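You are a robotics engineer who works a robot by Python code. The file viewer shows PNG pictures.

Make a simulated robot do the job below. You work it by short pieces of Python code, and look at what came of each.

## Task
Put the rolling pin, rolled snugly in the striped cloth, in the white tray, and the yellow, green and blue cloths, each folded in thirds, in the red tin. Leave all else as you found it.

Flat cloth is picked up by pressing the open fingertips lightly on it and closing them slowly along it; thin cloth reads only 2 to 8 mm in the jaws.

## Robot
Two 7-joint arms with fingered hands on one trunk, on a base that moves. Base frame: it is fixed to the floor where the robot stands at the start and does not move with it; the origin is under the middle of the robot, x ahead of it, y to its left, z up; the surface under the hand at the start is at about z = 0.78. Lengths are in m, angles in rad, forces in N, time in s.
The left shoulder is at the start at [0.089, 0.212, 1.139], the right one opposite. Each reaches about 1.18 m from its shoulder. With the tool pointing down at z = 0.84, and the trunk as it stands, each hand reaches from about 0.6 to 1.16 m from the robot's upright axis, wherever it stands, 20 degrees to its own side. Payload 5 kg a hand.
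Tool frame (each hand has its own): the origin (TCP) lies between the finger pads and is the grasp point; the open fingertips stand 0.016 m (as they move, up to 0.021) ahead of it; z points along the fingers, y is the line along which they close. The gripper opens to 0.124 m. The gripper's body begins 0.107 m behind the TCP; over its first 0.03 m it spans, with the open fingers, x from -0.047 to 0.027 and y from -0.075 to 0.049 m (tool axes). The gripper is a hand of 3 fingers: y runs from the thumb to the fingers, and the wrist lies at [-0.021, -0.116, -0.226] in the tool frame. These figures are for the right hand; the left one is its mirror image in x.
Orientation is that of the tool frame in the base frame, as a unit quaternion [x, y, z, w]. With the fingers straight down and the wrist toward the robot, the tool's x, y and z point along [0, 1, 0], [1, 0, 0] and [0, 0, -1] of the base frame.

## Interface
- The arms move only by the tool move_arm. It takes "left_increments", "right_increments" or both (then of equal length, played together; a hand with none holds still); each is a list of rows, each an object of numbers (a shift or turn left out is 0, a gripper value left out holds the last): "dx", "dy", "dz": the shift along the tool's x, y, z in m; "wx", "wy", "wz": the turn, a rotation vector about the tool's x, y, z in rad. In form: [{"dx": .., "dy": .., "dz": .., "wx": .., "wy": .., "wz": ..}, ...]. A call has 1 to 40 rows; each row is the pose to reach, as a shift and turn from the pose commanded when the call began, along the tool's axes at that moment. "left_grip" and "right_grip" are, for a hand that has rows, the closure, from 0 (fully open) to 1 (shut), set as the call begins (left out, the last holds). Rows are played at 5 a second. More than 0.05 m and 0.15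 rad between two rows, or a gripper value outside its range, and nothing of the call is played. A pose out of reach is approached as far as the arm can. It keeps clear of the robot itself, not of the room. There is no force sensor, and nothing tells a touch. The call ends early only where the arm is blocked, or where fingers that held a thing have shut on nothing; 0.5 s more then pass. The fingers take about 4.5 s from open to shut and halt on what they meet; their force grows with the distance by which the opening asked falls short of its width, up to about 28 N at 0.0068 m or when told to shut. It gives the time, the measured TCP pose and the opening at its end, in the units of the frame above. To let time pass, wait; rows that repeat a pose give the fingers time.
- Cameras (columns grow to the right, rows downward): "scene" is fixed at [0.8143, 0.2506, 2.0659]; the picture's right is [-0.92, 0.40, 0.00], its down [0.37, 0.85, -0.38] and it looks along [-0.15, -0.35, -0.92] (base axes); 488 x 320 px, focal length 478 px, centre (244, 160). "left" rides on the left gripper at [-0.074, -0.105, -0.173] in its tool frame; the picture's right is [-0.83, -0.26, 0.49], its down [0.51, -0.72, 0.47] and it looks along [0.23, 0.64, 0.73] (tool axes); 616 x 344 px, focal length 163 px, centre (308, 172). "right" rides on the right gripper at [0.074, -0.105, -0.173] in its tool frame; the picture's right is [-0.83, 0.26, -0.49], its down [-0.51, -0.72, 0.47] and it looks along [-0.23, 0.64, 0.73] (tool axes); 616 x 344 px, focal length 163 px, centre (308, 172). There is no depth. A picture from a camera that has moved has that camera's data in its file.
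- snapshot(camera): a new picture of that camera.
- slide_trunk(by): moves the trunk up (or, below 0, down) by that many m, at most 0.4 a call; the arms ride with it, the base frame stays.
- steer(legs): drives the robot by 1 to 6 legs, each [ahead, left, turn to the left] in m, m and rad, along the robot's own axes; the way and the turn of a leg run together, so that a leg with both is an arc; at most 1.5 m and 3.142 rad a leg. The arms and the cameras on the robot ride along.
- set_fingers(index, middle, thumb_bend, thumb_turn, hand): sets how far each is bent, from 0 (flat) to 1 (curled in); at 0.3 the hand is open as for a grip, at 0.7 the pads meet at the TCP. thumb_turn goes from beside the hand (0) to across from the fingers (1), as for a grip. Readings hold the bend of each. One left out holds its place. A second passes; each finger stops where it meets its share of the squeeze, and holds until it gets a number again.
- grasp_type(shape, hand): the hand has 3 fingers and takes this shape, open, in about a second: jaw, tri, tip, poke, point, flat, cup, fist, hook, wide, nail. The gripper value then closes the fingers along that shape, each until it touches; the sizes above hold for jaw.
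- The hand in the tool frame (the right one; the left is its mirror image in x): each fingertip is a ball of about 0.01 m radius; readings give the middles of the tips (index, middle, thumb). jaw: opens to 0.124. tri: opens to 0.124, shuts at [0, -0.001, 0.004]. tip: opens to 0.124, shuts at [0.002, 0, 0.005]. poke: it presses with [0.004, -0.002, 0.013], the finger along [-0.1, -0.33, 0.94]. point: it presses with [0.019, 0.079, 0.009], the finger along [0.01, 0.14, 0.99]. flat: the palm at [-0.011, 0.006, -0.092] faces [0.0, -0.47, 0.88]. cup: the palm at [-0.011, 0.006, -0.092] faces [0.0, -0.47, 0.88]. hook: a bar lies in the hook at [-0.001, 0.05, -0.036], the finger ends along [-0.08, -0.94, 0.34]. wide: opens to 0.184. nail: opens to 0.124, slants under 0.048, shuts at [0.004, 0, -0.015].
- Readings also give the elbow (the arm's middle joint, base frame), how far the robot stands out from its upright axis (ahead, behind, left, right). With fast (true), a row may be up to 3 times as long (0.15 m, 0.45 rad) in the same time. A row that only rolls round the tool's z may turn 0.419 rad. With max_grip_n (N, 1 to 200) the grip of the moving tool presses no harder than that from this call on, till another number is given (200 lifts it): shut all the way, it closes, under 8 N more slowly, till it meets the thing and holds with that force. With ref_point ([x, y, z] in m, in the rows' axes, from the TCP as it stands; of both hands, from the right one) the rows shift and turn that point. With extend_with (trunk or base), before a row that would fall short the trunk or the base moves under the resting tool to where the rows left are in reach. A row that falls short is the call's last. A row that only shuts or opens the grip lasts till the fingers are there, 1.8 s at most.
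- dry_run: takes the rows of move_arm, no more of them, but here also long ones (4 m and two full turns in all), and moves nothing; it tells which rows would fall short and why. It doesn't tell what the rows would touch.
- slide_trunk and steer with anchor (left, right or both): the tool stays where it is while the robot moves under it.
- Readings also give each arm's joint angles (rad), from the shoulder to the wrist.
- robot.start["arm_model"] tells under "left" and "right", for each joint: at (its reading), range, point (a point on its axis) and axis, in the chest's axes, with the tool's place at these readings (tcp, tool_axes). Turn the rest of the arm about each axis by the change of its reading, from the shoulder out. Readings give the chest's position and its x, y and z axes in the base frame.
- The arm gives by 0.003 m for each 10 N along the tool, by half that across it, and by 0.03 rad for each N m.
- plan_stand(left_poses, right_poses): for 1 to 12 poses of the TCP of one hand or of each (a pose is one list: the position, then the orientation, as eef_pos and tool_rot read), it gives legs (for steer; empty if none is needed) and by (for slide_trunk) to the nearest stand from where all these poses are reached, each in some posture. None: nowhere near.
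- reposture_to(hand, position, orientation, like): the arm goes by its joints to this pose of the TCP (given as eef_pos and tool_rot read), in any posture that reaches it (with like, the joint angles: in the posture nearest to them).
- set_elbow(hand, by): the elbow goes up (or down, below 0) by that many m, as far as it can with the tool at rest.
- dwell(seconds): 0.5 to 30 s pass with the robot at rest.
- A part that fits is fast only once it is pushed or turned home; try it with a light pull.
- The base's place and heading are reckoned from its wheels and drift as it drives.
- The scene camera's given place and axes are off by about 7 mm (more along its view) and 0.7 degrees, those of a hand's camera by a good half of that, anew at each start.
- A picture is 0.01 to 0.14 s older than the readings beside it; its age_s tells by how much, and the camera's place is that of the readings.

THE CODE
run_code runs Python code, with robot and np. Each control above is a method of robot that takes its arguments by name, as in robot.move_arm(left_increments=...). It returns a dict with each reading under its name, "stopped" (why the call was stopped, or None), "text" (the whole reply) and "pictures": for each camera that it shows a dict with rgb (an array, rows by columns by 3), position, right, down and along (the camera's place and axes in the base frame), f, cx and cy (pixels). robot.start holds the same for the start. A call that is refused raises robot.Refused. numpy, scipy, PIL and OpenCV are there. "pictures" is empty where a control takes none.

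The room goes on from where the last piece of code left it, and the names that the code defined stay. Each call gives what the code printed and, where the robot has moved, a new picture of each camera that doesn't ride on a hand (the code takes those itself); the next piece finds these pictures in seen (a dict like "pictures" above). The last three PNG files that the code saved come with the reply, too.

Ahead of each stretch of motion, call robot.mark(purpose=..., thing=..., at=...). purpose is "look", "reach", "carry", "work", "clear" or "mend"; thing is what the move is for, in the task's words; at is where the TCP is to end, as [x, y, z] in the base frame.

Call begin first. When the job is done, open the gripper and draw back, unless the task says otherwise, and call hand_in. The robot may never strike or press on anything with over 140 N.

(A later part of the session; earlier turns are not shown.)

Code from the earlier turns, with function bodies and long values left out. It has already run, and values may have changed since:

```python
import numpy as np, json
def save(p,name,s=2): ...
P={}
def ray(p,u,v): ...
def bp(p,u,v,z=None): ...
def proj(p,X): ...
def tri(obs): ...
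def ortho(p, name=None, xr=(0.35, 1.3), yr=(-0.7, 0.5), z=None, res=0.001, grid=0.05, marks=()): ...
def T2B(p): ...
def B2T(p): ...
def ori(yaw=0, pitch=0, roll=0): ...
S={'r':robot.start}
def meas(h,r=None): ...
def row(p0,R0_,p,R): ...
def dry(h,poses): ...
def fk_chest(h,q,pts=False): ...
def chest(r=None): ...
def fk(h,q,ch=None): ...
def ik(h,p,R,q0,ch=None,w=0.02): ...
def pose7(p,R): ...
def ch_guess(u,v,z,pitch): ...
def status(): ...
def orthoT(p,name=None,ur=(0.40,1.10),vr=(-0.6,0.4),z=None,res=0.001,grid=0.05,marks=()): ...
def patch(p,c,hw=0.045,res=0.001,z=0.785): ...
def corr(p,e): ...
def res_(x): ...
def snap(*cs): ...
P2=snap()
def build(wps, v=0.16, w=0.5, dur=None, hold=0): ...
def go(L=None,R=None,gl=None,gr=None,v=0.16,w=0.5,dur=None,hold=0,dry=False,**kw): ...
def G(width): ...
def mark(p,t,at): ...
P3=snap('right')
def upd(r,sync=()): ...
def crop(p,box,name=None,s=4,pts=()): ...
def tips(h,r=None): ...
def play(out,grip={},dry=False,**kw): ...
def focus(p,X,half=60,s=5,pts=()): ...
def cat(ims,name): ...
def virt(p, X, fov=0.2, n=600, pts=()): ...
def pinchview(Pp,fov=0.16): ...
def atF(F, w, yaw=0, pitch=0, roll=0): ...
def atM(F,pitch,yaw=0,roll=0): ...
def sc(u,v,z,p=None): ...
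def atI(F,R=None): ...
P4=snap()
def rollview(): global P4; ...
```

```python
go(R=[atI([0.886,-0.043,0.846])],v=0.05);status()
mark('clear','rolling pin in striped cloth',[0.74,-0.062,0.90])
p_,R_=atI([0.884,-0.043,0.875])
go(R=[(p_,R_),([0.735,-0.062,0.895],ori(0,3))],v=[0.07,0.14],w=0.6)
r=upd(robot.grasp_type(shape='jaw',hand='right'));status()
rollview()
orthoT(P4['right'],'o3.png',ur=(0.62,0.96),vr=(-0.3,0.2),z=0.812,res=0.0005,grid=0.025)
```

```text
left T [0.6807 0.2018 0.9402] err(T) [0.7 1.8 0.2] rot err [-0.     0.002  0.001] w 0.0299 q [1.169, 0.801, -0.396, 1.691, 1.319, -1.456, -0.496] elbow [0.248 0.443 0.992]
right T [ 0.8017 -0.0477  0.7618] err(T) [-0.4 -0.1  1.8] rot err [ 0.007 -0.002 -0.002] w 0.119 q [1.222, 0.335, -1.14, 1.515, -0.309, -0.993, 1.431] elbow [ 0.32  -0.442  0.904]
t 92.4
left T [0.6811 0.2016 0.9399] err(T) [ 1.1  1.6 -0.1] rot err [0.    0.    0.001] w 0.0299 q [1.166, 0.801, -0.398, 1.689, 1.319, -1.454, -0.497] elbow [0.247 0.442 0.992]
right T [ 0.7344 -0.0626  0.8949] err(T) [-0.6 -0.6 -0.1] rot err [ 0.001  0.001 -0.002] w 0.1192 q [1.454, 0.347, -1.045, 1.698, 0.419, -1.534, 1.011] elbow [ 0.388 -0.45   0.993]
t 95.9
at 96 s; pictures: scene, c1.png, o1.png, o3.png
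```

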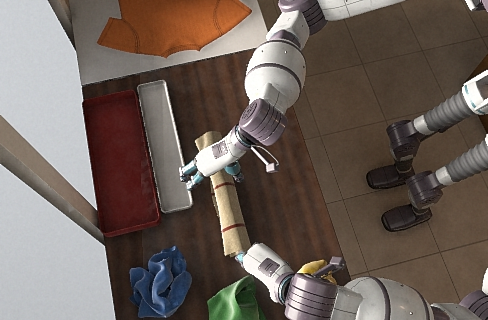

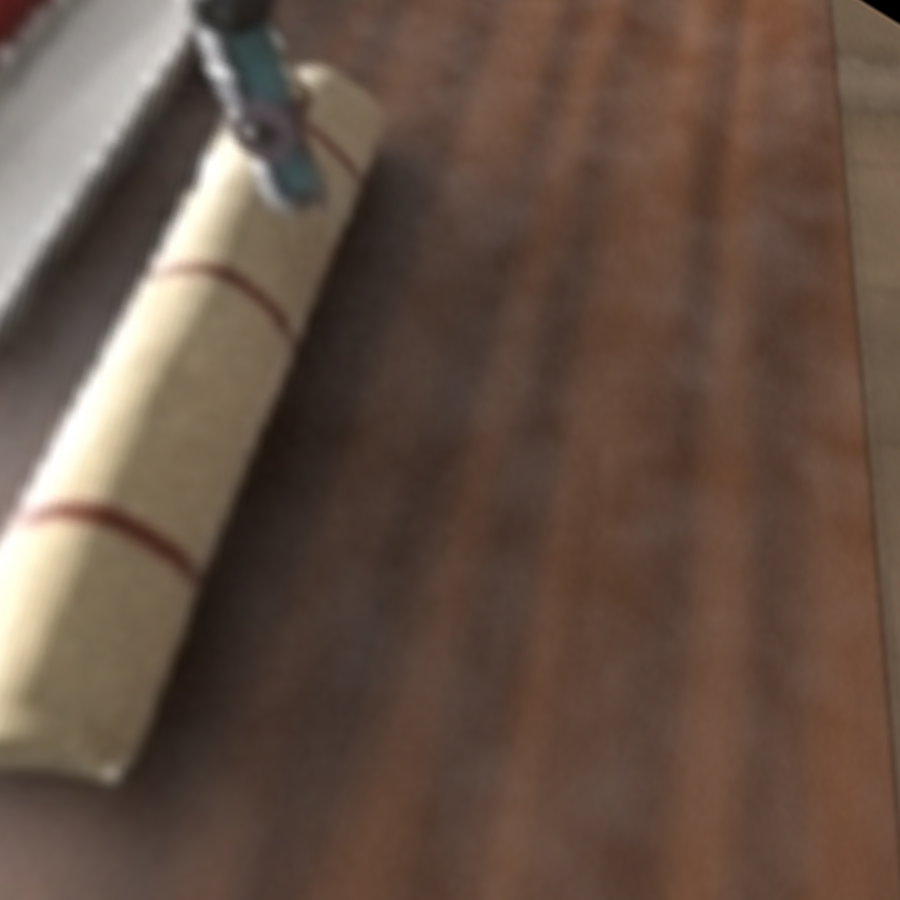

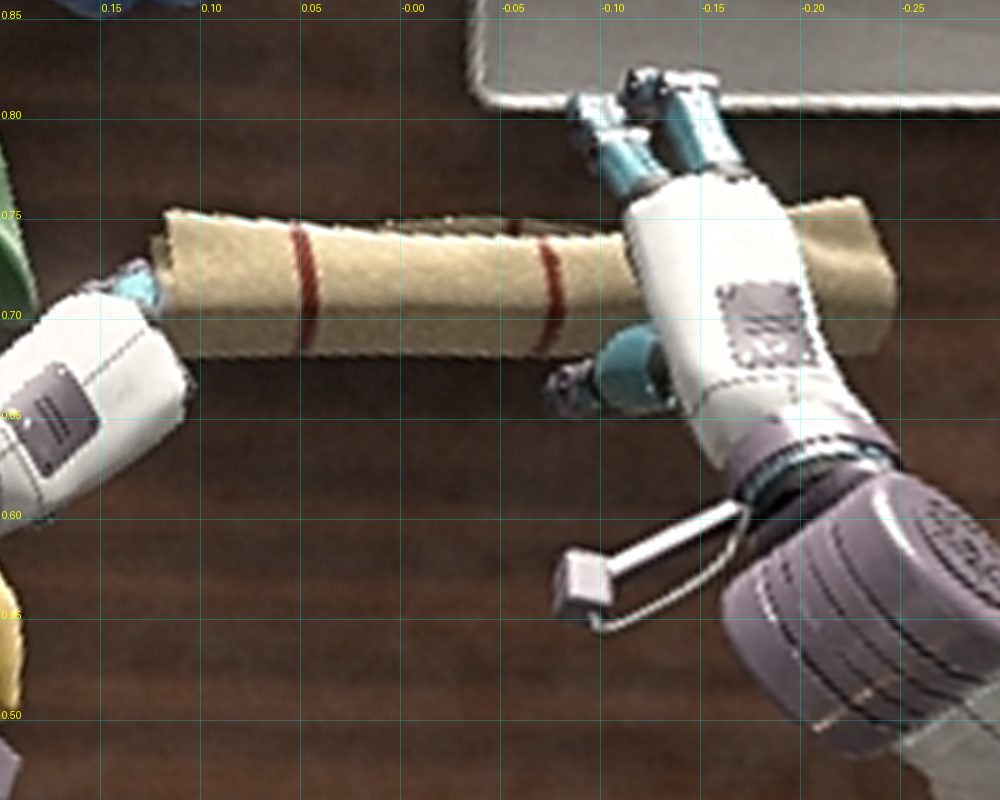

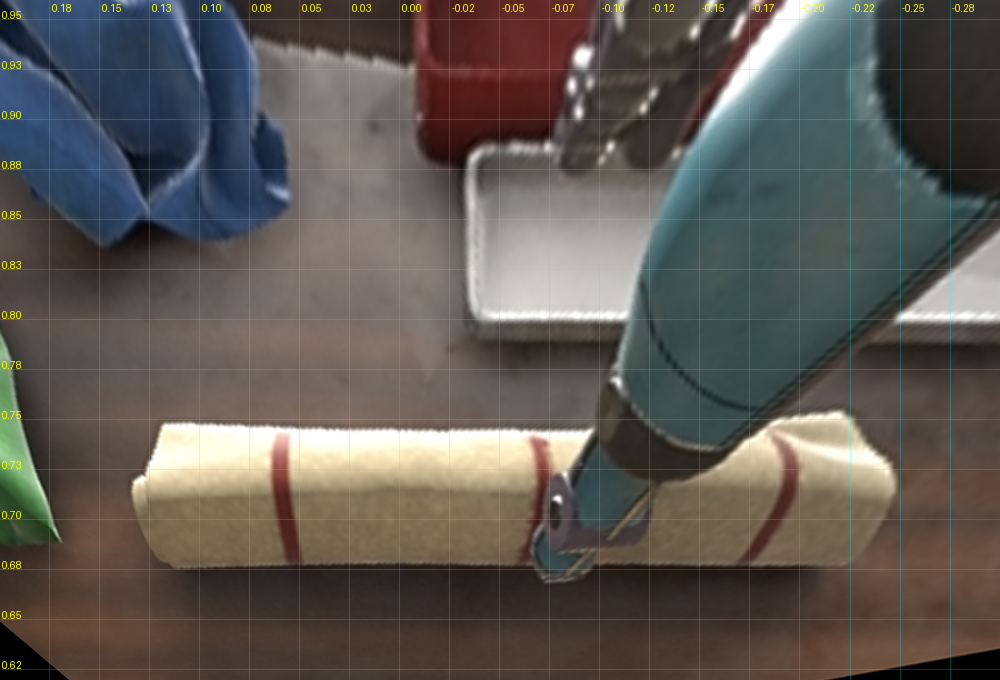

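```python
mark('reach','rolling pin in striped cloth',[0.711,-0.054,0.809])
go(R=[([0.709,-0.054,0.86],ori(0,11)),([0.711,-0.054,0.809],ori(0,12))],gr=G(0.086),v=[0.05,0.05],hold=1);status()
go(R=[None],gr=1,max_grip_n=28);status();print(S['r']['right_fingertips'])
P4=snap()
cat([virt(P4['left'],T2B([0.71,-0.05,0.82]),0.2,700),virt(P4['right'],T2B([0.71,-0.05,0.81]),0.2,700)],'c1.png')
```

```text
left T [0.681  0.2016 0.94  ] err(T) [1.  1.6 0. ] rot err [0.    0.    0.001] w 0.0299 q [1.168, 0.801, -0.396, 1.691, 1.319, -1.456, -0.496] elbow [0.248 0.443 0.992]
right T [ 0.7106 -0.0541  0.8102] err(T) [-0.4 -0.1  1.2] rot err [ 0.001  0.003 -0.001] w 0.0847 q [1.326, 0.386, -1.154, 1.758, 0.152, -1.393, 1.154] elbow [ 0.349 -0.466  0.945]
t 98.3
left T [0.6811 0.2017 0.9398] err(T) [ 1.1  1.7 -0.2] rot err [0.    0.    0.001] w 0.0299 q [1.168, 0.801, -0.396, 1.691, 1.319, -1.456, -0.496] elbow [0.248 0.443 0.992]
right T [ 0.711  -0.0541  0.8085] err(T) [-0.  -0.1 -0.5] rot err [0.001 0.003 0.002] w 0.0369 q [1.325, 0.386, -1.154, 1.756, 0.148, -1.389, 1.154] elbow [ 0.347 -0.466  0.944]
t 101.5
[[0.0075, 0.0261, 0.0048], [-0.0164, 0.0255, 0.005], [-0.0001, -0.0371, 0.0034]]
at 102 s; pictures: scene, c1.png
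```

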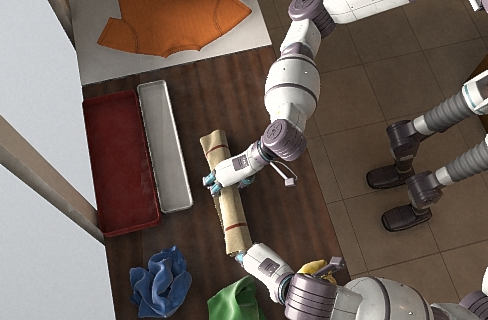

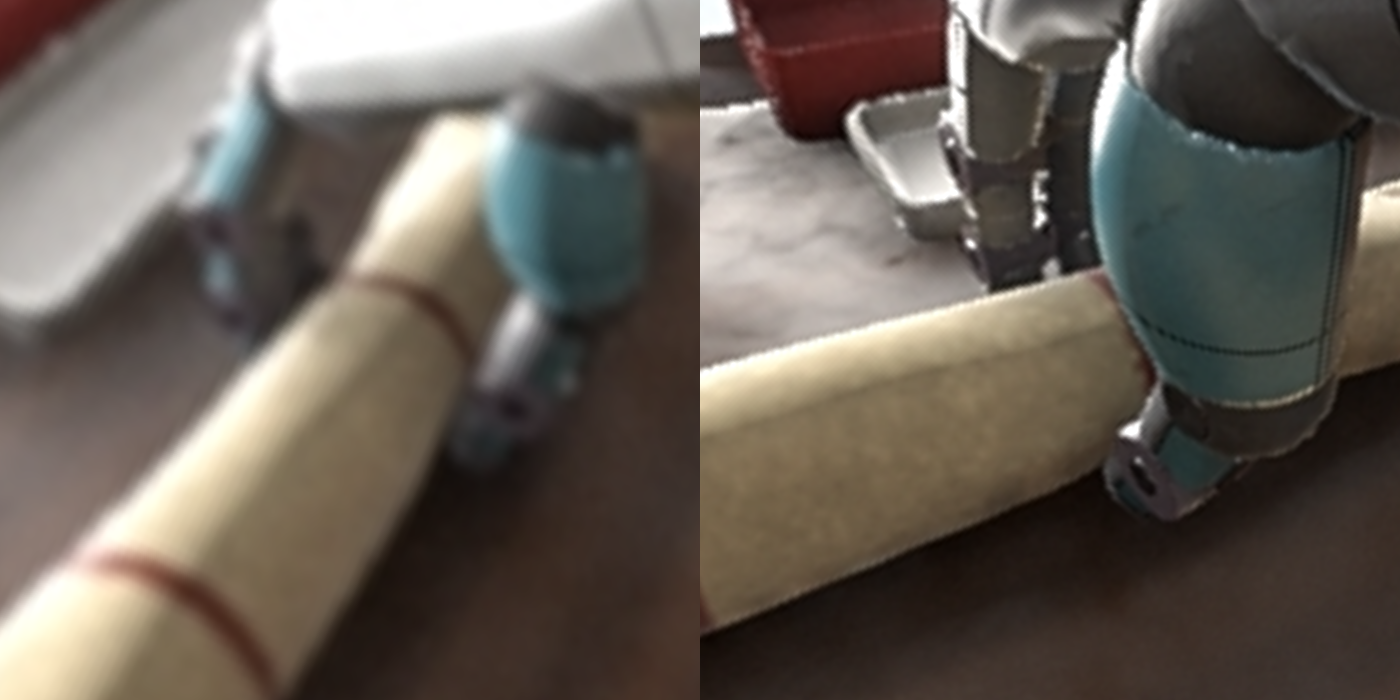

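```python
mark('carry','rolling pin in striped cloth',[0.856,-0.249,0.817])
go(R=[([0.712,-0.055,0.835],ori(0,6))],v=0.04);status();print(S['r']['right_fingertips'])
P4=snap()
cat([virt(P4['left'],T2B([0.71,-0.02,0.83]),0.34,700),virt(P4['right'],T2B([0.71,-0.05,0.83]),0.36,700)],'c1.png')
```

```text
left T [0.6813 0.2016 0.9396] err(T) [ 1.3  1.6 -0.4] rot err [0.002 0.    0.001] w 0.0299 q [1.168, 0.801, -0.396, 1.691, 1.319, -1.456, -0.496] elbow [0.248 0.443 0.992]
right T [ 0.7118 -0.0557  0.8342] err(T) [-0.2 -0.7 -0.8] rot err [ 0.004  0.001 -0.006] w 0.0355 q [1.37, 0.367, -1.105, 1.737, 0.298, -1.466, 1.077] elbow [ 0.363 -0.457  0.96 ]
t 102.9
[[0.0075, 0.0261, 0.0048], [-0.0164, 0.0255, 0.005], [-0.0005, -0.038, 0.0044]]
at 103 s; pictures: scene, c1.png
```

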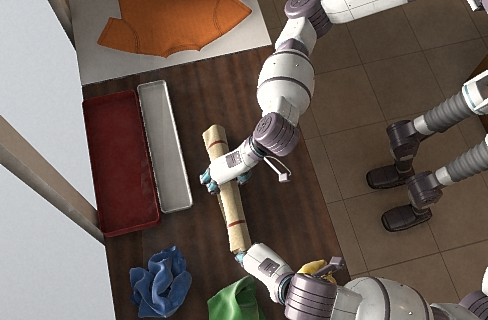

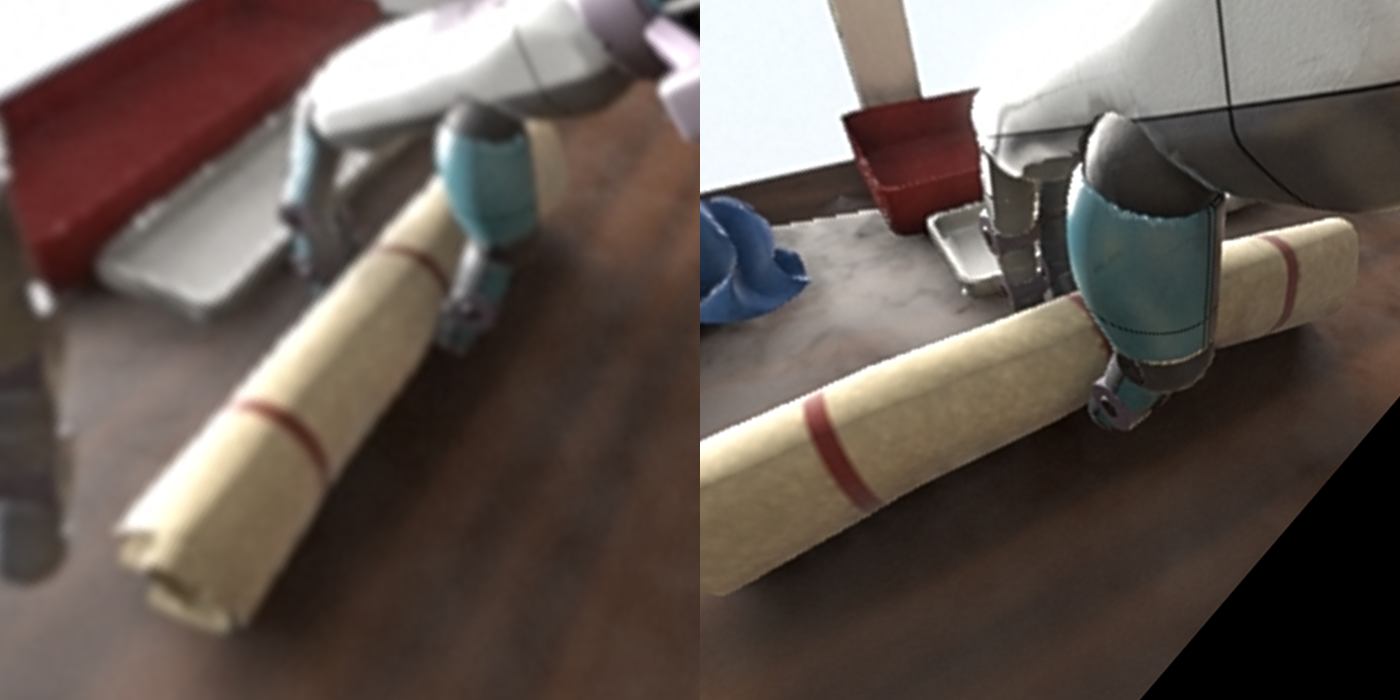

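```python
Rp=[([0.725,-0.075,0.875],ori(0,3)),([0.80,-0.18,0.897],ori(0,0)),([0.878,-0.249,0.893],ori(0,-3))]
t=go(R=Rp+[([0.856,-0.249,0.817],ori(0,-3))],dry=True)
go(R=Rp,v=[0.07,0.12,0.10],hold=1);status();print(S['r']['right_fingertips'])
P4=snap()
cat([virt(P4['left'],T2B([0.86,-0.22,0.85]),0.4,700),virt(P4['right'],T2B([0.86,-0.24,0.87]),0.42,700)],'c1.png')
orthoT(P4['scene'],'o1.png',ur=(0.72,1.08),vr=(-0.52,0.02),z=0.893,res=0.0005,grid=0.05)
orthoT(P4['right'],'o3.png',ur=(0.72,1.08),vr=(-0.52,0.02),z=0.893,res=0.0005,grid=0.05)
```

```text
12 rows: every row is in reach
left T [0.6812 0.2018 0.9396] err(T) [ 1.2  1.8 -0.4] rot err [0.002 0.    0.001] w 0.0299 q [1.168, 0.801, -0.396, 1.689, 1.319, -1.454, -0.496] elbow [0.248 0.443 0.992]
right T [ 0.8782 -0.2485  0.8925] err(T) [ 0.2  0.5 -0.5] rot err [-0.001  0.002 -0.   ] w 0.0354 q [1.569, 0.447, -0.949, 1.265, 0.686, -1.293, 0.625] elbow [ 0.4   -0.496  1.049]
t 106.3
[[0.0075, 0.0261, 0.0048], [-0.0164, 0.0255, 0.005], [0.0, -0.037, 0.004]]
at 107 s; pictures: scene, c1.png, o1.png, o3.png
```

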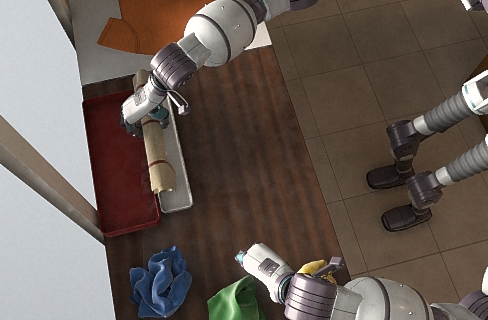

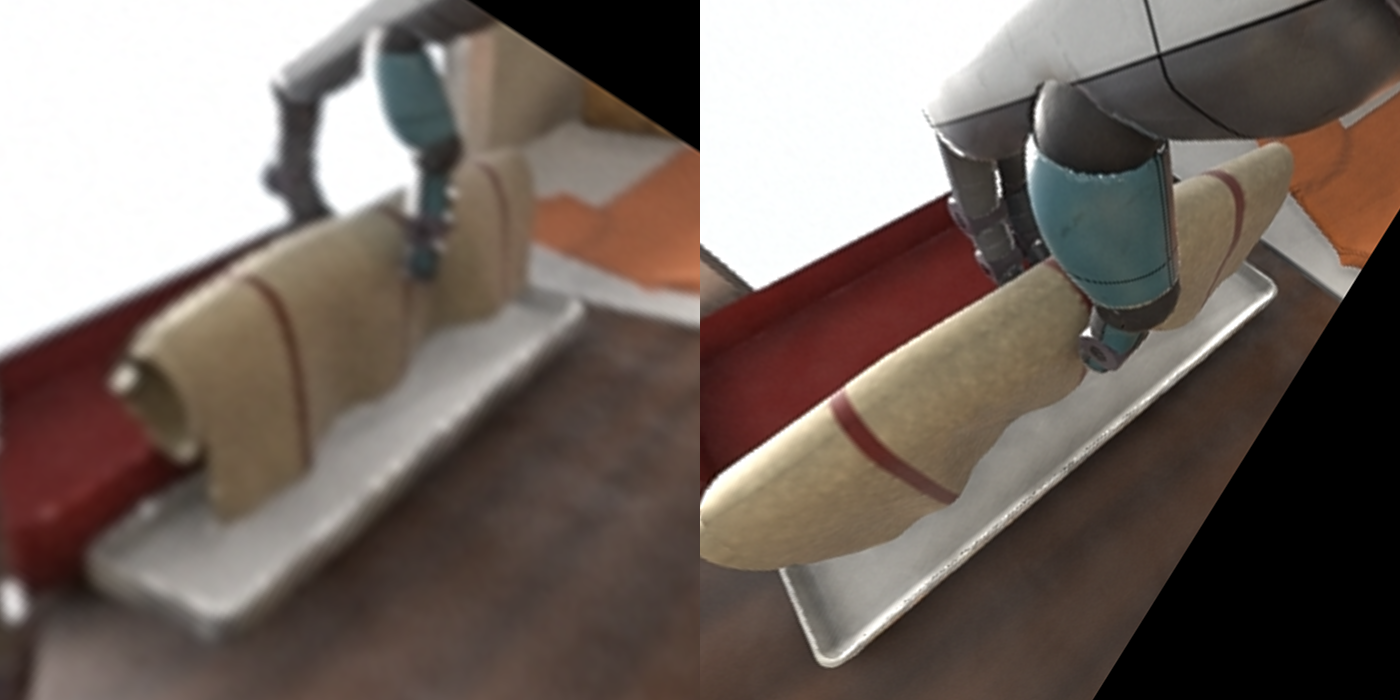

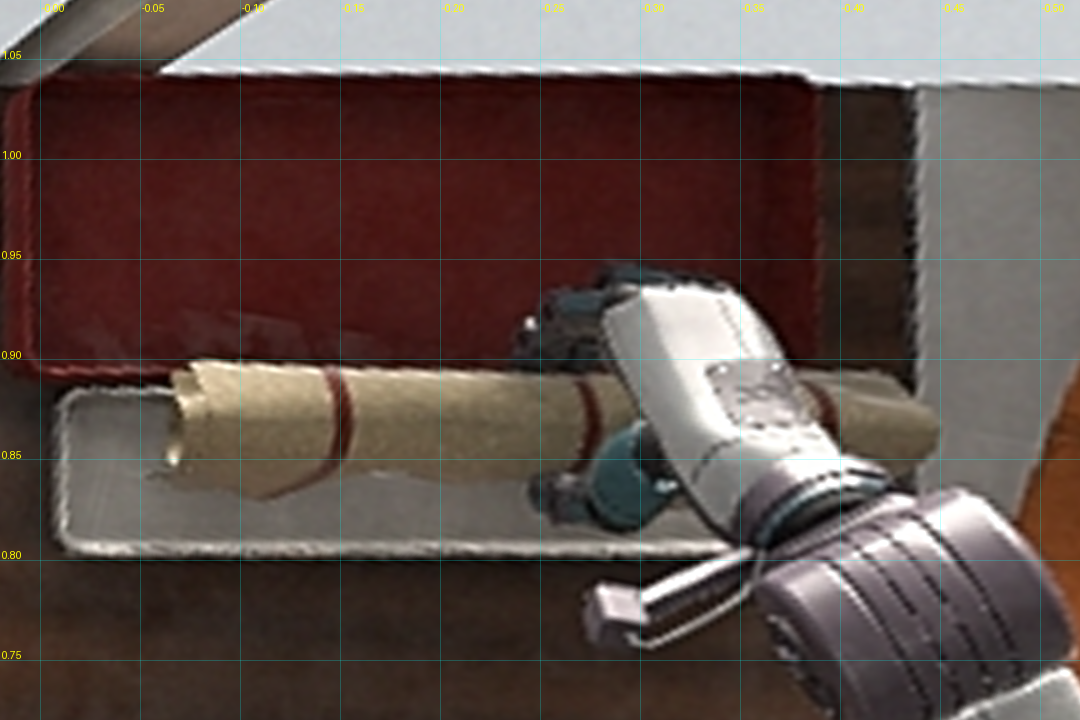

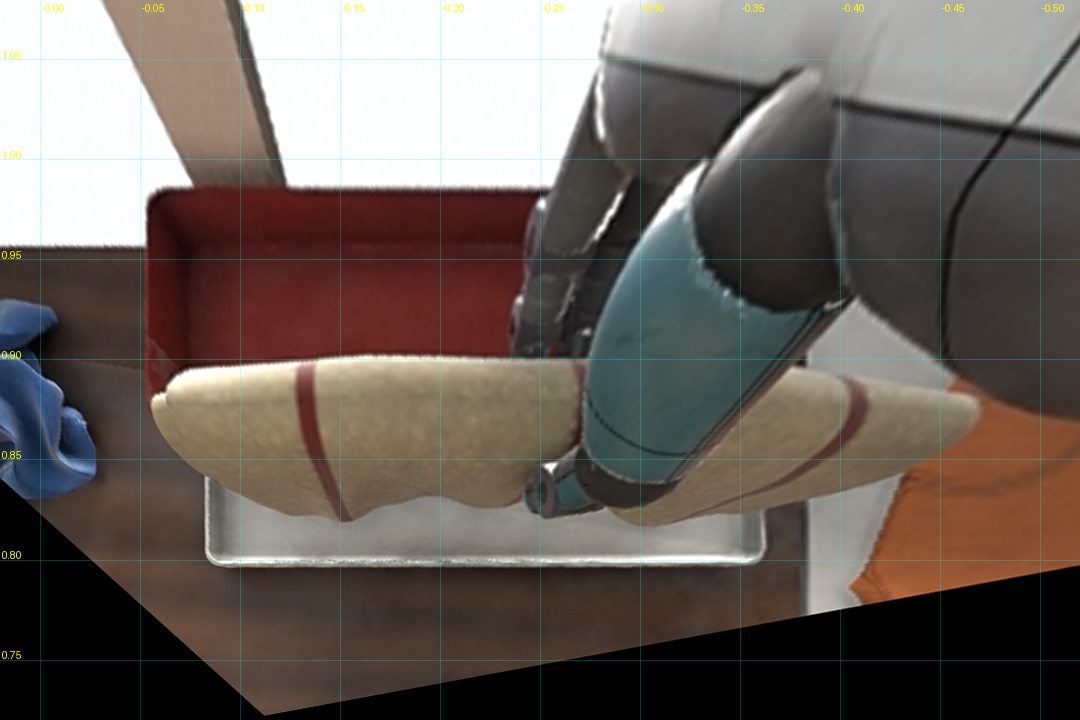

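```python
Rp=[([0.892,-0.247,0.866],ori(0.8,-3)),([0.864,-0.247,0.842],ori(0.8,-1)),([0.857,-0.247,0.819],ori(0.8,1))]
go(R=Rp,v=[0.06,0.05,0.035],hold=1);status();print(S['r']['right_fingertips'])
P4=snap()
cat([virt(P4['left'],T2B([0.85,-0.18,0.81]),0.3,700),virt(P4['right'],T2B([0.85,-0.24,0.81]),0.42,700)],'c1.png')
orthoT(P4['scene'],'o1.png',ur=(0.72,1.08),vr=(-0.52,0.02),z=0.81,res=0.0005,grid=0.05)
```

```text
left T [0.6816 0.2012 0.939 ] err(T) [ 1.6  1.2 -1. ] rot err [0.002 0.    0.001] w 0.0299 q [1.168, 0.801, -0.396, 1.689, 1.319, -1.454, -0.496] elbow [0.248 0.443 0.992]
right T [ 0.8569 -0.2471  0.819 ] err(T) [-0.1 -0.1  0. ] rot err [-0.007 -0.003 -0.001] w 0.0352 q [1.449, 0.487, -0.974, 1.349, 0.576, -1.168, 0.7] elbow [ 0.368 -0.514  1.005]
t 109.5
[[0.0083, 0.0247, 0.0054], [-0.0167, 0.0251, 0.0052], [-0.0004, -0.038, 0.0035]]
at 110 s; pictures: scene, c1.png, o1.png
```

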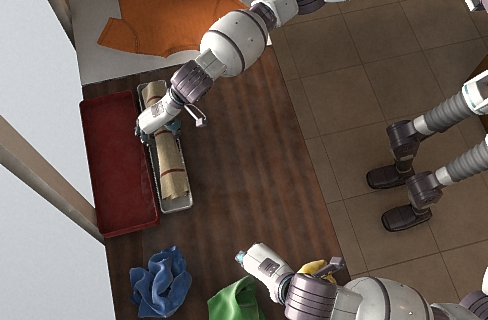

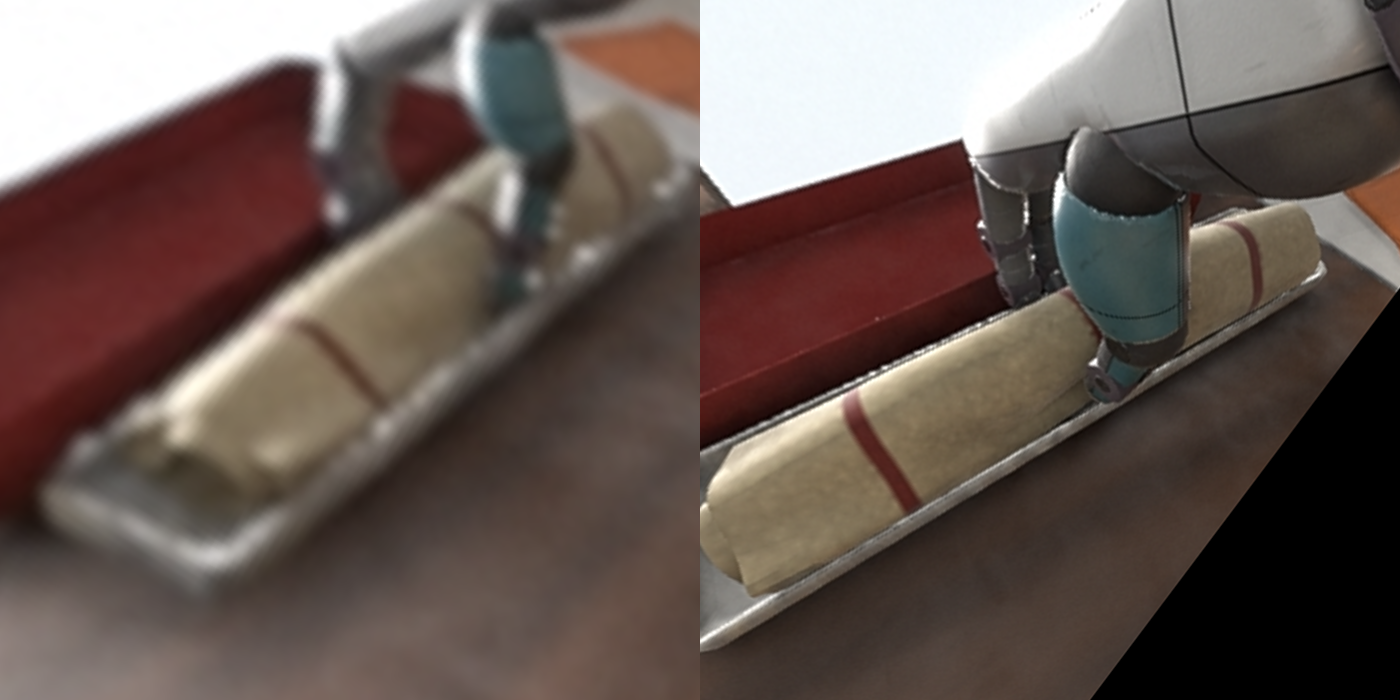

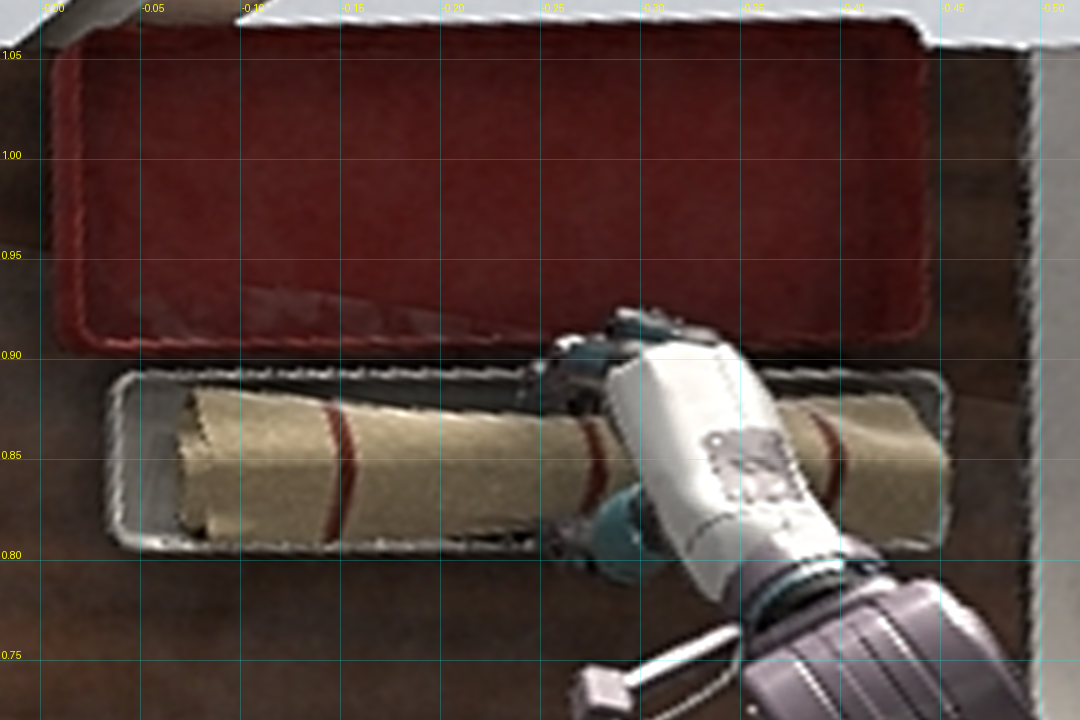

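```python
b=S['r']['right_bend'];print(b)
mark('clear','rolling pin in striped cloth',[0.85,-0.25,0.90])
r=upd(robot.set_fingers(thumb_bend=max(0.3,b[2]-0.10),hand='right'));print(r['right_fingertips'],r['right_bend'])
P4=snap()
cat([virt(P4['left'],T2B([0.85,-0.18,0.81]),0.3,700),virt(P4['right'],T2B([0.85,-0.24,0.81]),0.3,700)],'c1.png');status()
```

```text
[0.6, 0.6, 0.57, 1.0]
[[0.0083, 0.0247, 0.0054], [-0.0167, 0.0251, 0.0052], [-0.0018, -0.0472, 0.0028]] [0.6, 0.6, 0.5, 1.0]
left T [0.6812 0.2016 0.9394] err(T) [ 1.2  1.6 -0.6] rot err [0.002 0.    0.001] w 0.0299 q [1.168, 0.801, -0.396, 1.689, 1.319, -1.454, -0.496] elbow [0.247 0.443 0.992]
right T [ 0.8573 -0.2473  0.8185] err(T) [ 0.3 -0.3 -0.5] rot err [ 0.002  0.002 -0.001] w 0.0581 q [1.45, 0.483, -0.974, 1.339, 0.586, -1.168, 0.693] elbow [ 0.369 -0.512  1.006]
t 110.9
at 111 s; pictures: scene, c1.png
```

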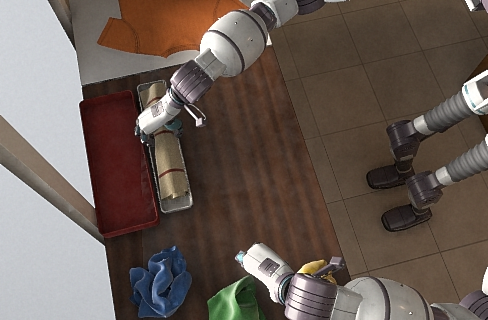

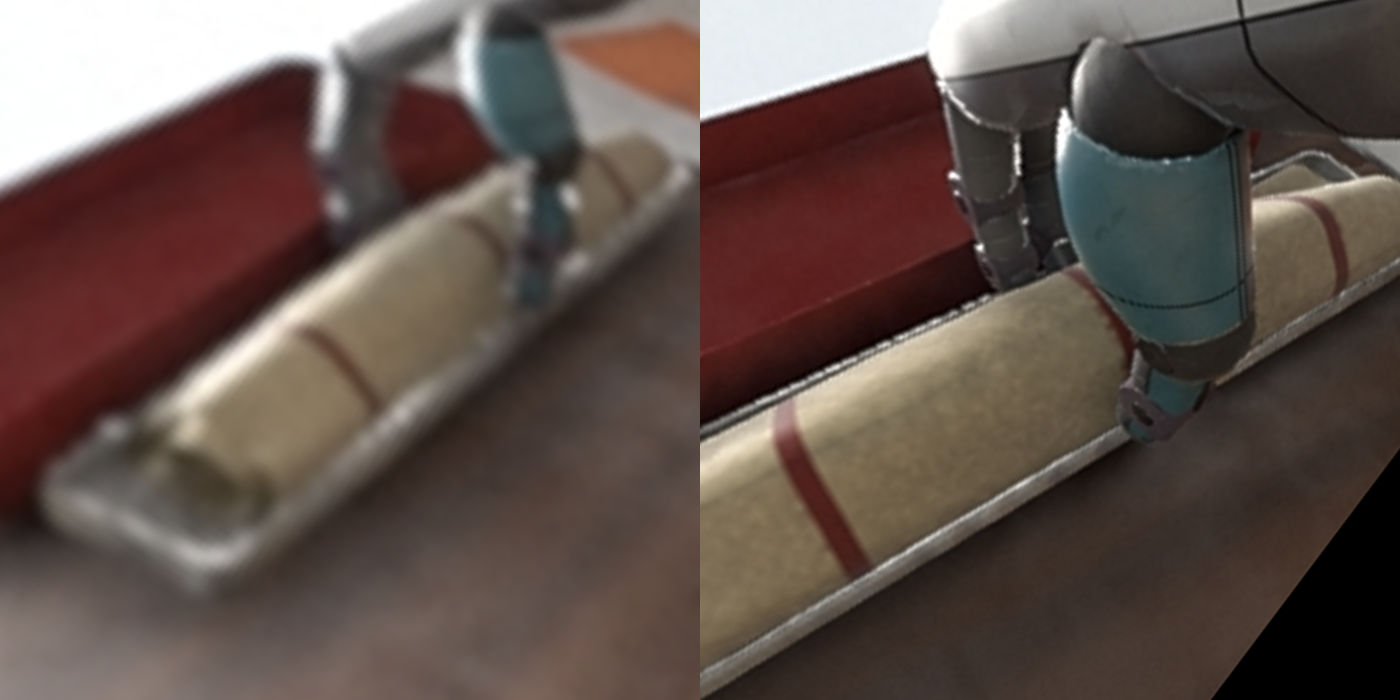

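```python
go(R=[([0.855,-0.247,0.865],ori(0,1)),([0.78,-0.25,0.94],ori(10,0))],v=[0.07,0.14]);status()
P4=snap()
cat([virt(P4['left'],T2B([0.85,-0.18,0.81]),0.3,700),virt(P4['right'],T2B([0.85,-0.24,0.81]),0.5,700)],'c1.png')
orthoT(P4['scene'],'o1.png',ur=(0.72,1.08),vr=(-0.52,0.02),z=0.81,res=0.0005,grid=0.05)
orthoT(P4['right'],'o3.png',ur=(0.72,1.08),vr=(-0.52,0.02),z=0.81,res=0.0005,grid=0.05)
```

```text
left T [0.6811 0.2015 0.9395] err(T) [ 1.1  1.5 -0.5] rot err [0.    0.    0.001] w 0.0299 q [1.168, 0.801, -0.396, 1.689, 1.319, -1.456, -0.496] elbow [0.248 0.443 0.992]
right T [ 0.7796 -0.2507  0.9396] err(T) [-0.4 -0.7 -0.4] rot err [-0.003 -0.    -0.003] w 0.0575 q [1.497, 0.632, -0.915, 1.66, 0.766, -1.351, 0.609] elbow [ 0.351 -0.575  1.042]
t 113.0
at 113 s; pictures: scene, c1.png, o1.png, o3.png
```

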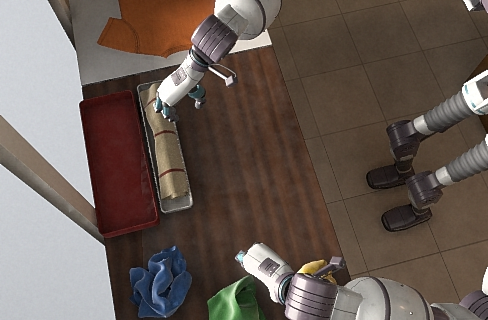

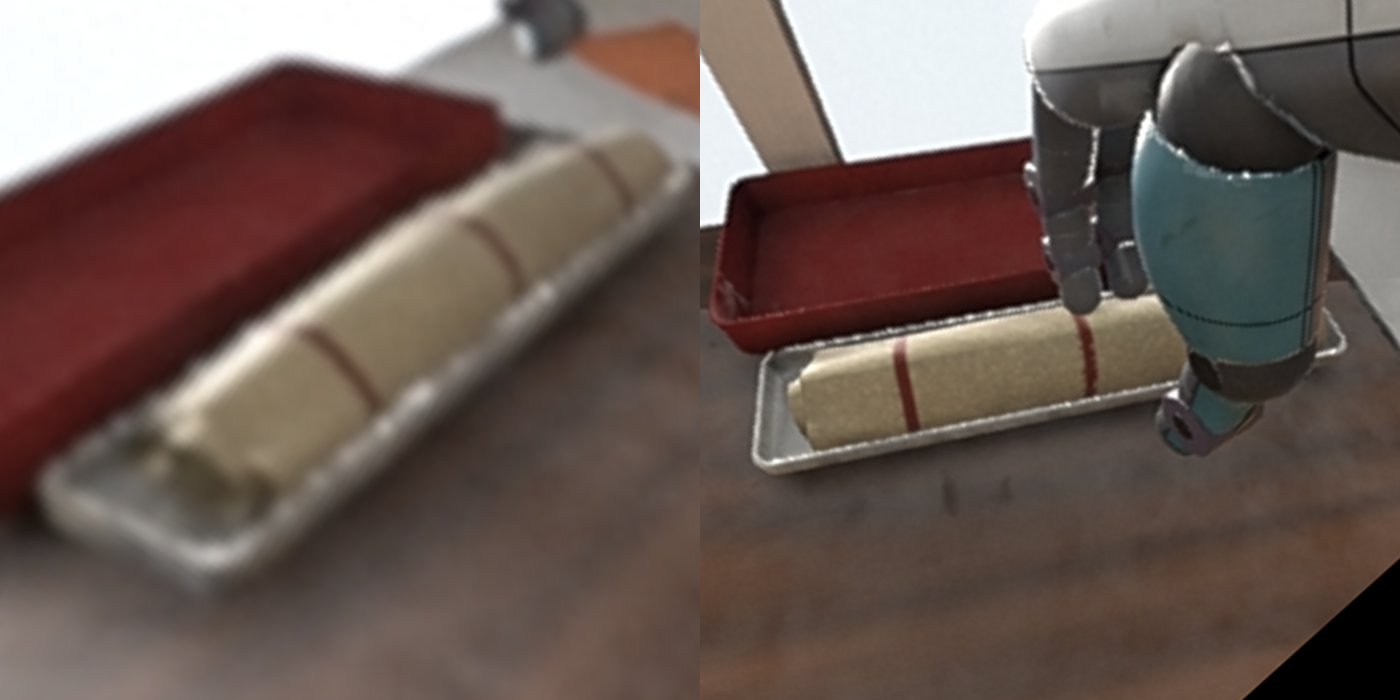

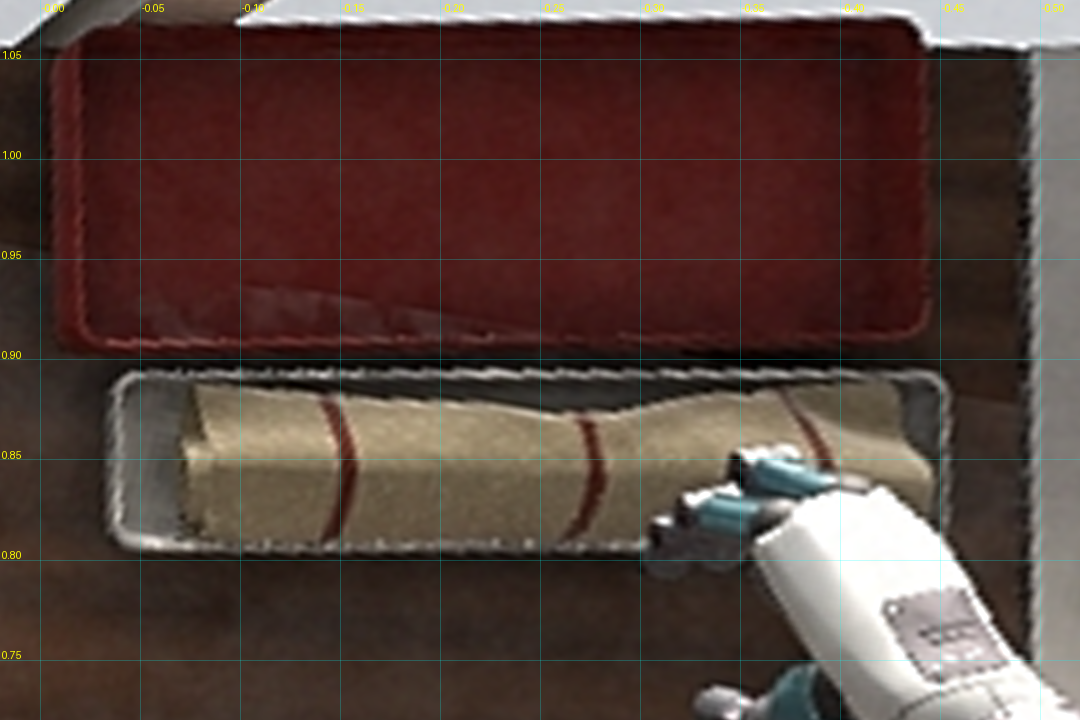

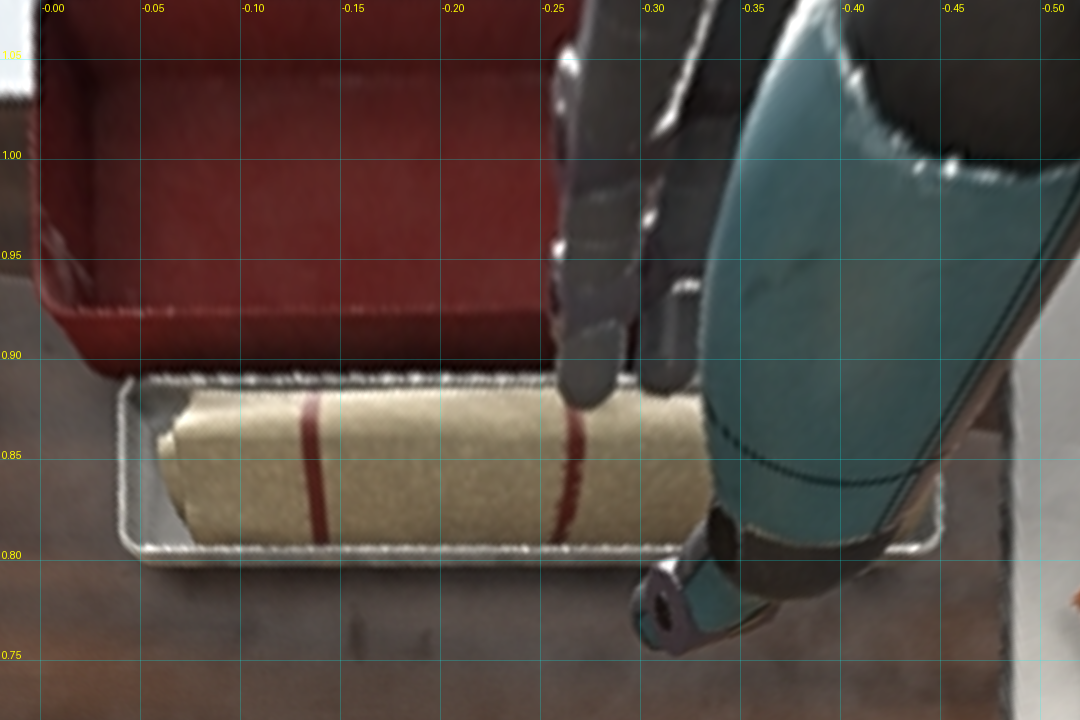

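```python
P5=P4
Yc=T2B([0.56,0.27,0.81]);Gc=T2B([0.765,0.265,0.805]);Bc=T2B([0.94,0.14,0.805])
cat([virt(P5['left'],Yc,0.24,700),virt(P2['scene'],Yc,0.24,700)],'c1.png')
cat([virt(P['left'],Gc,0.24,700),virt(P['right'],Gc,0.24,700)],'c2.png')
cat([virt(P['left'],Bc,0.24,700),virt(P5['scene'],Bc,0.24,700)],'c3.png')
```

```text
at 113 s; pictures: c1.png, c2.png, c3.png
```

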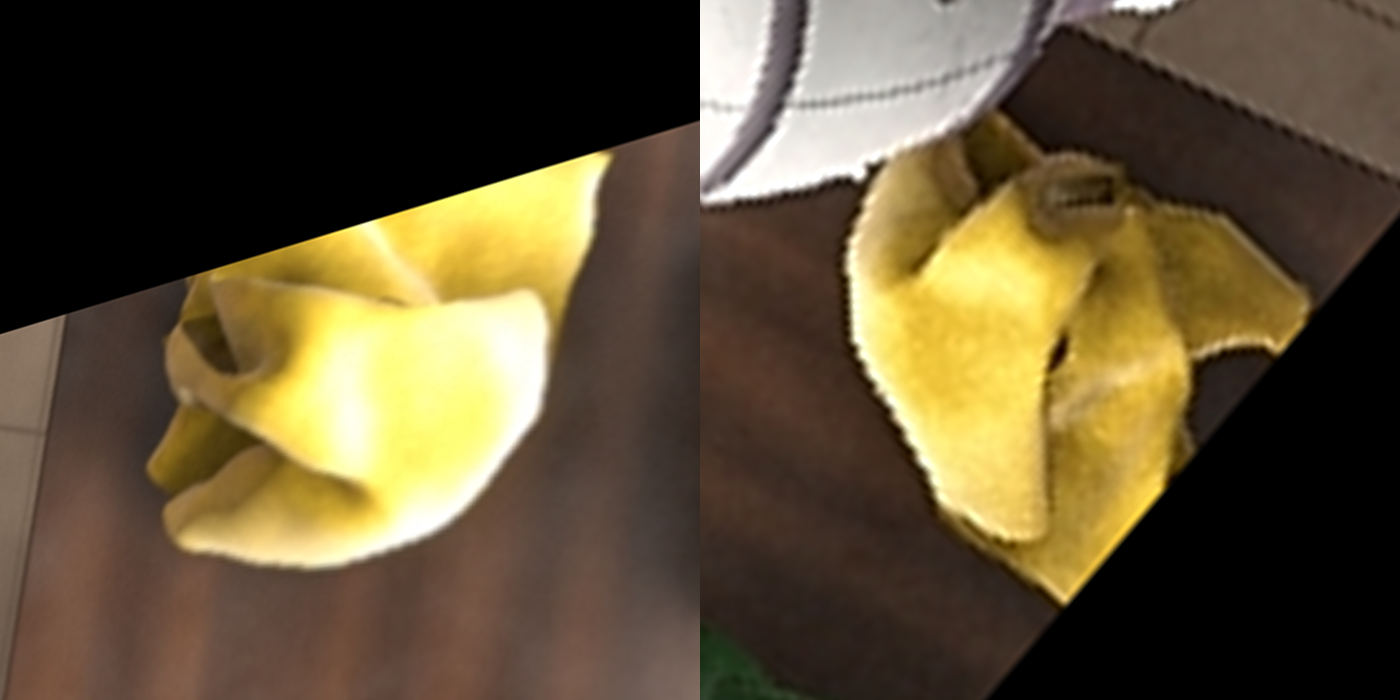

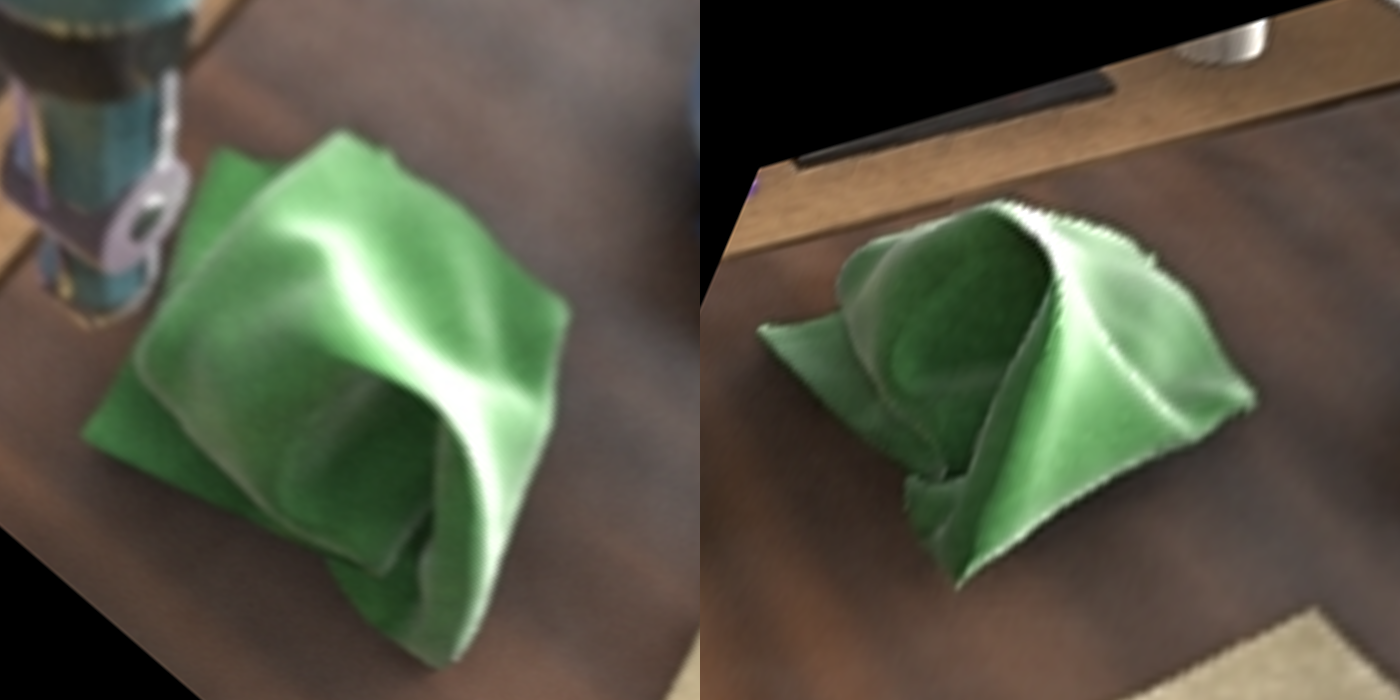

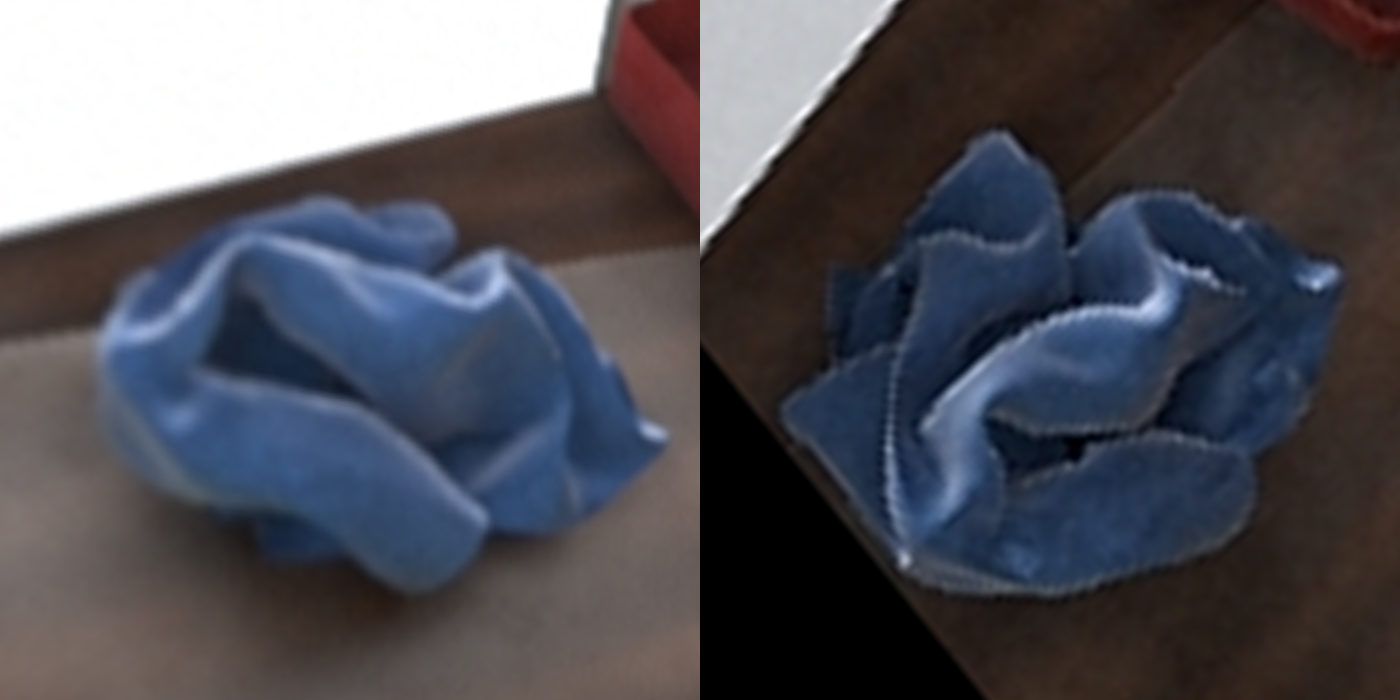

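```python
A=virt(P5['left'],Yc,0.24,700).cam;B=virt(P2['scene'],Yc,0.24,700).cam
for a,b in[((538,297),(340,538)),((215,280),(432,207)),((365,490),(215,283)),((150,470),(292,112)),((440,303),(352,395)),((608,155),(365,603))]:
    X,e=tri([(A,*a),(B,*b)]);print(a,np.round(B2T(X),3),np.round(e,4))
cat([virt(P5['right'],Yc,0.24,700),virt(P3['right'],Yc,0.24,700)],'c1.png')
orthoT(P5['left'],'o2.png',ur=(0.44,0.70),vr=(0.14,0.40),z=0.84,res=0.0004,grid=0.02)
orthoT(P2['scene'],'o1.png',ur=(0.44,0.70),vr=(0.14,0.40),z=0.84,res=0.0004,grid=0.02)
```

```text
(538, 297) [0.621 0.295 0.816] [0.0003 0.0003]
(215, 280) [0.521 0.279 0.883] [0.0028 0.0028]
(365, 490) [0.569 0.227 0.874] [0.0014 0.0014]
(150, 470) [0.53  0.235 0.967] [0.002 0.002]
(440, 303) [0.583 0.282 0.87 ] [0.0004 0.0004]
(608, 155) [0.634 0.323 0.865] [0.0106 0.0106]
at 113 s; pictures: c1.png, o2.png, o1.png
```

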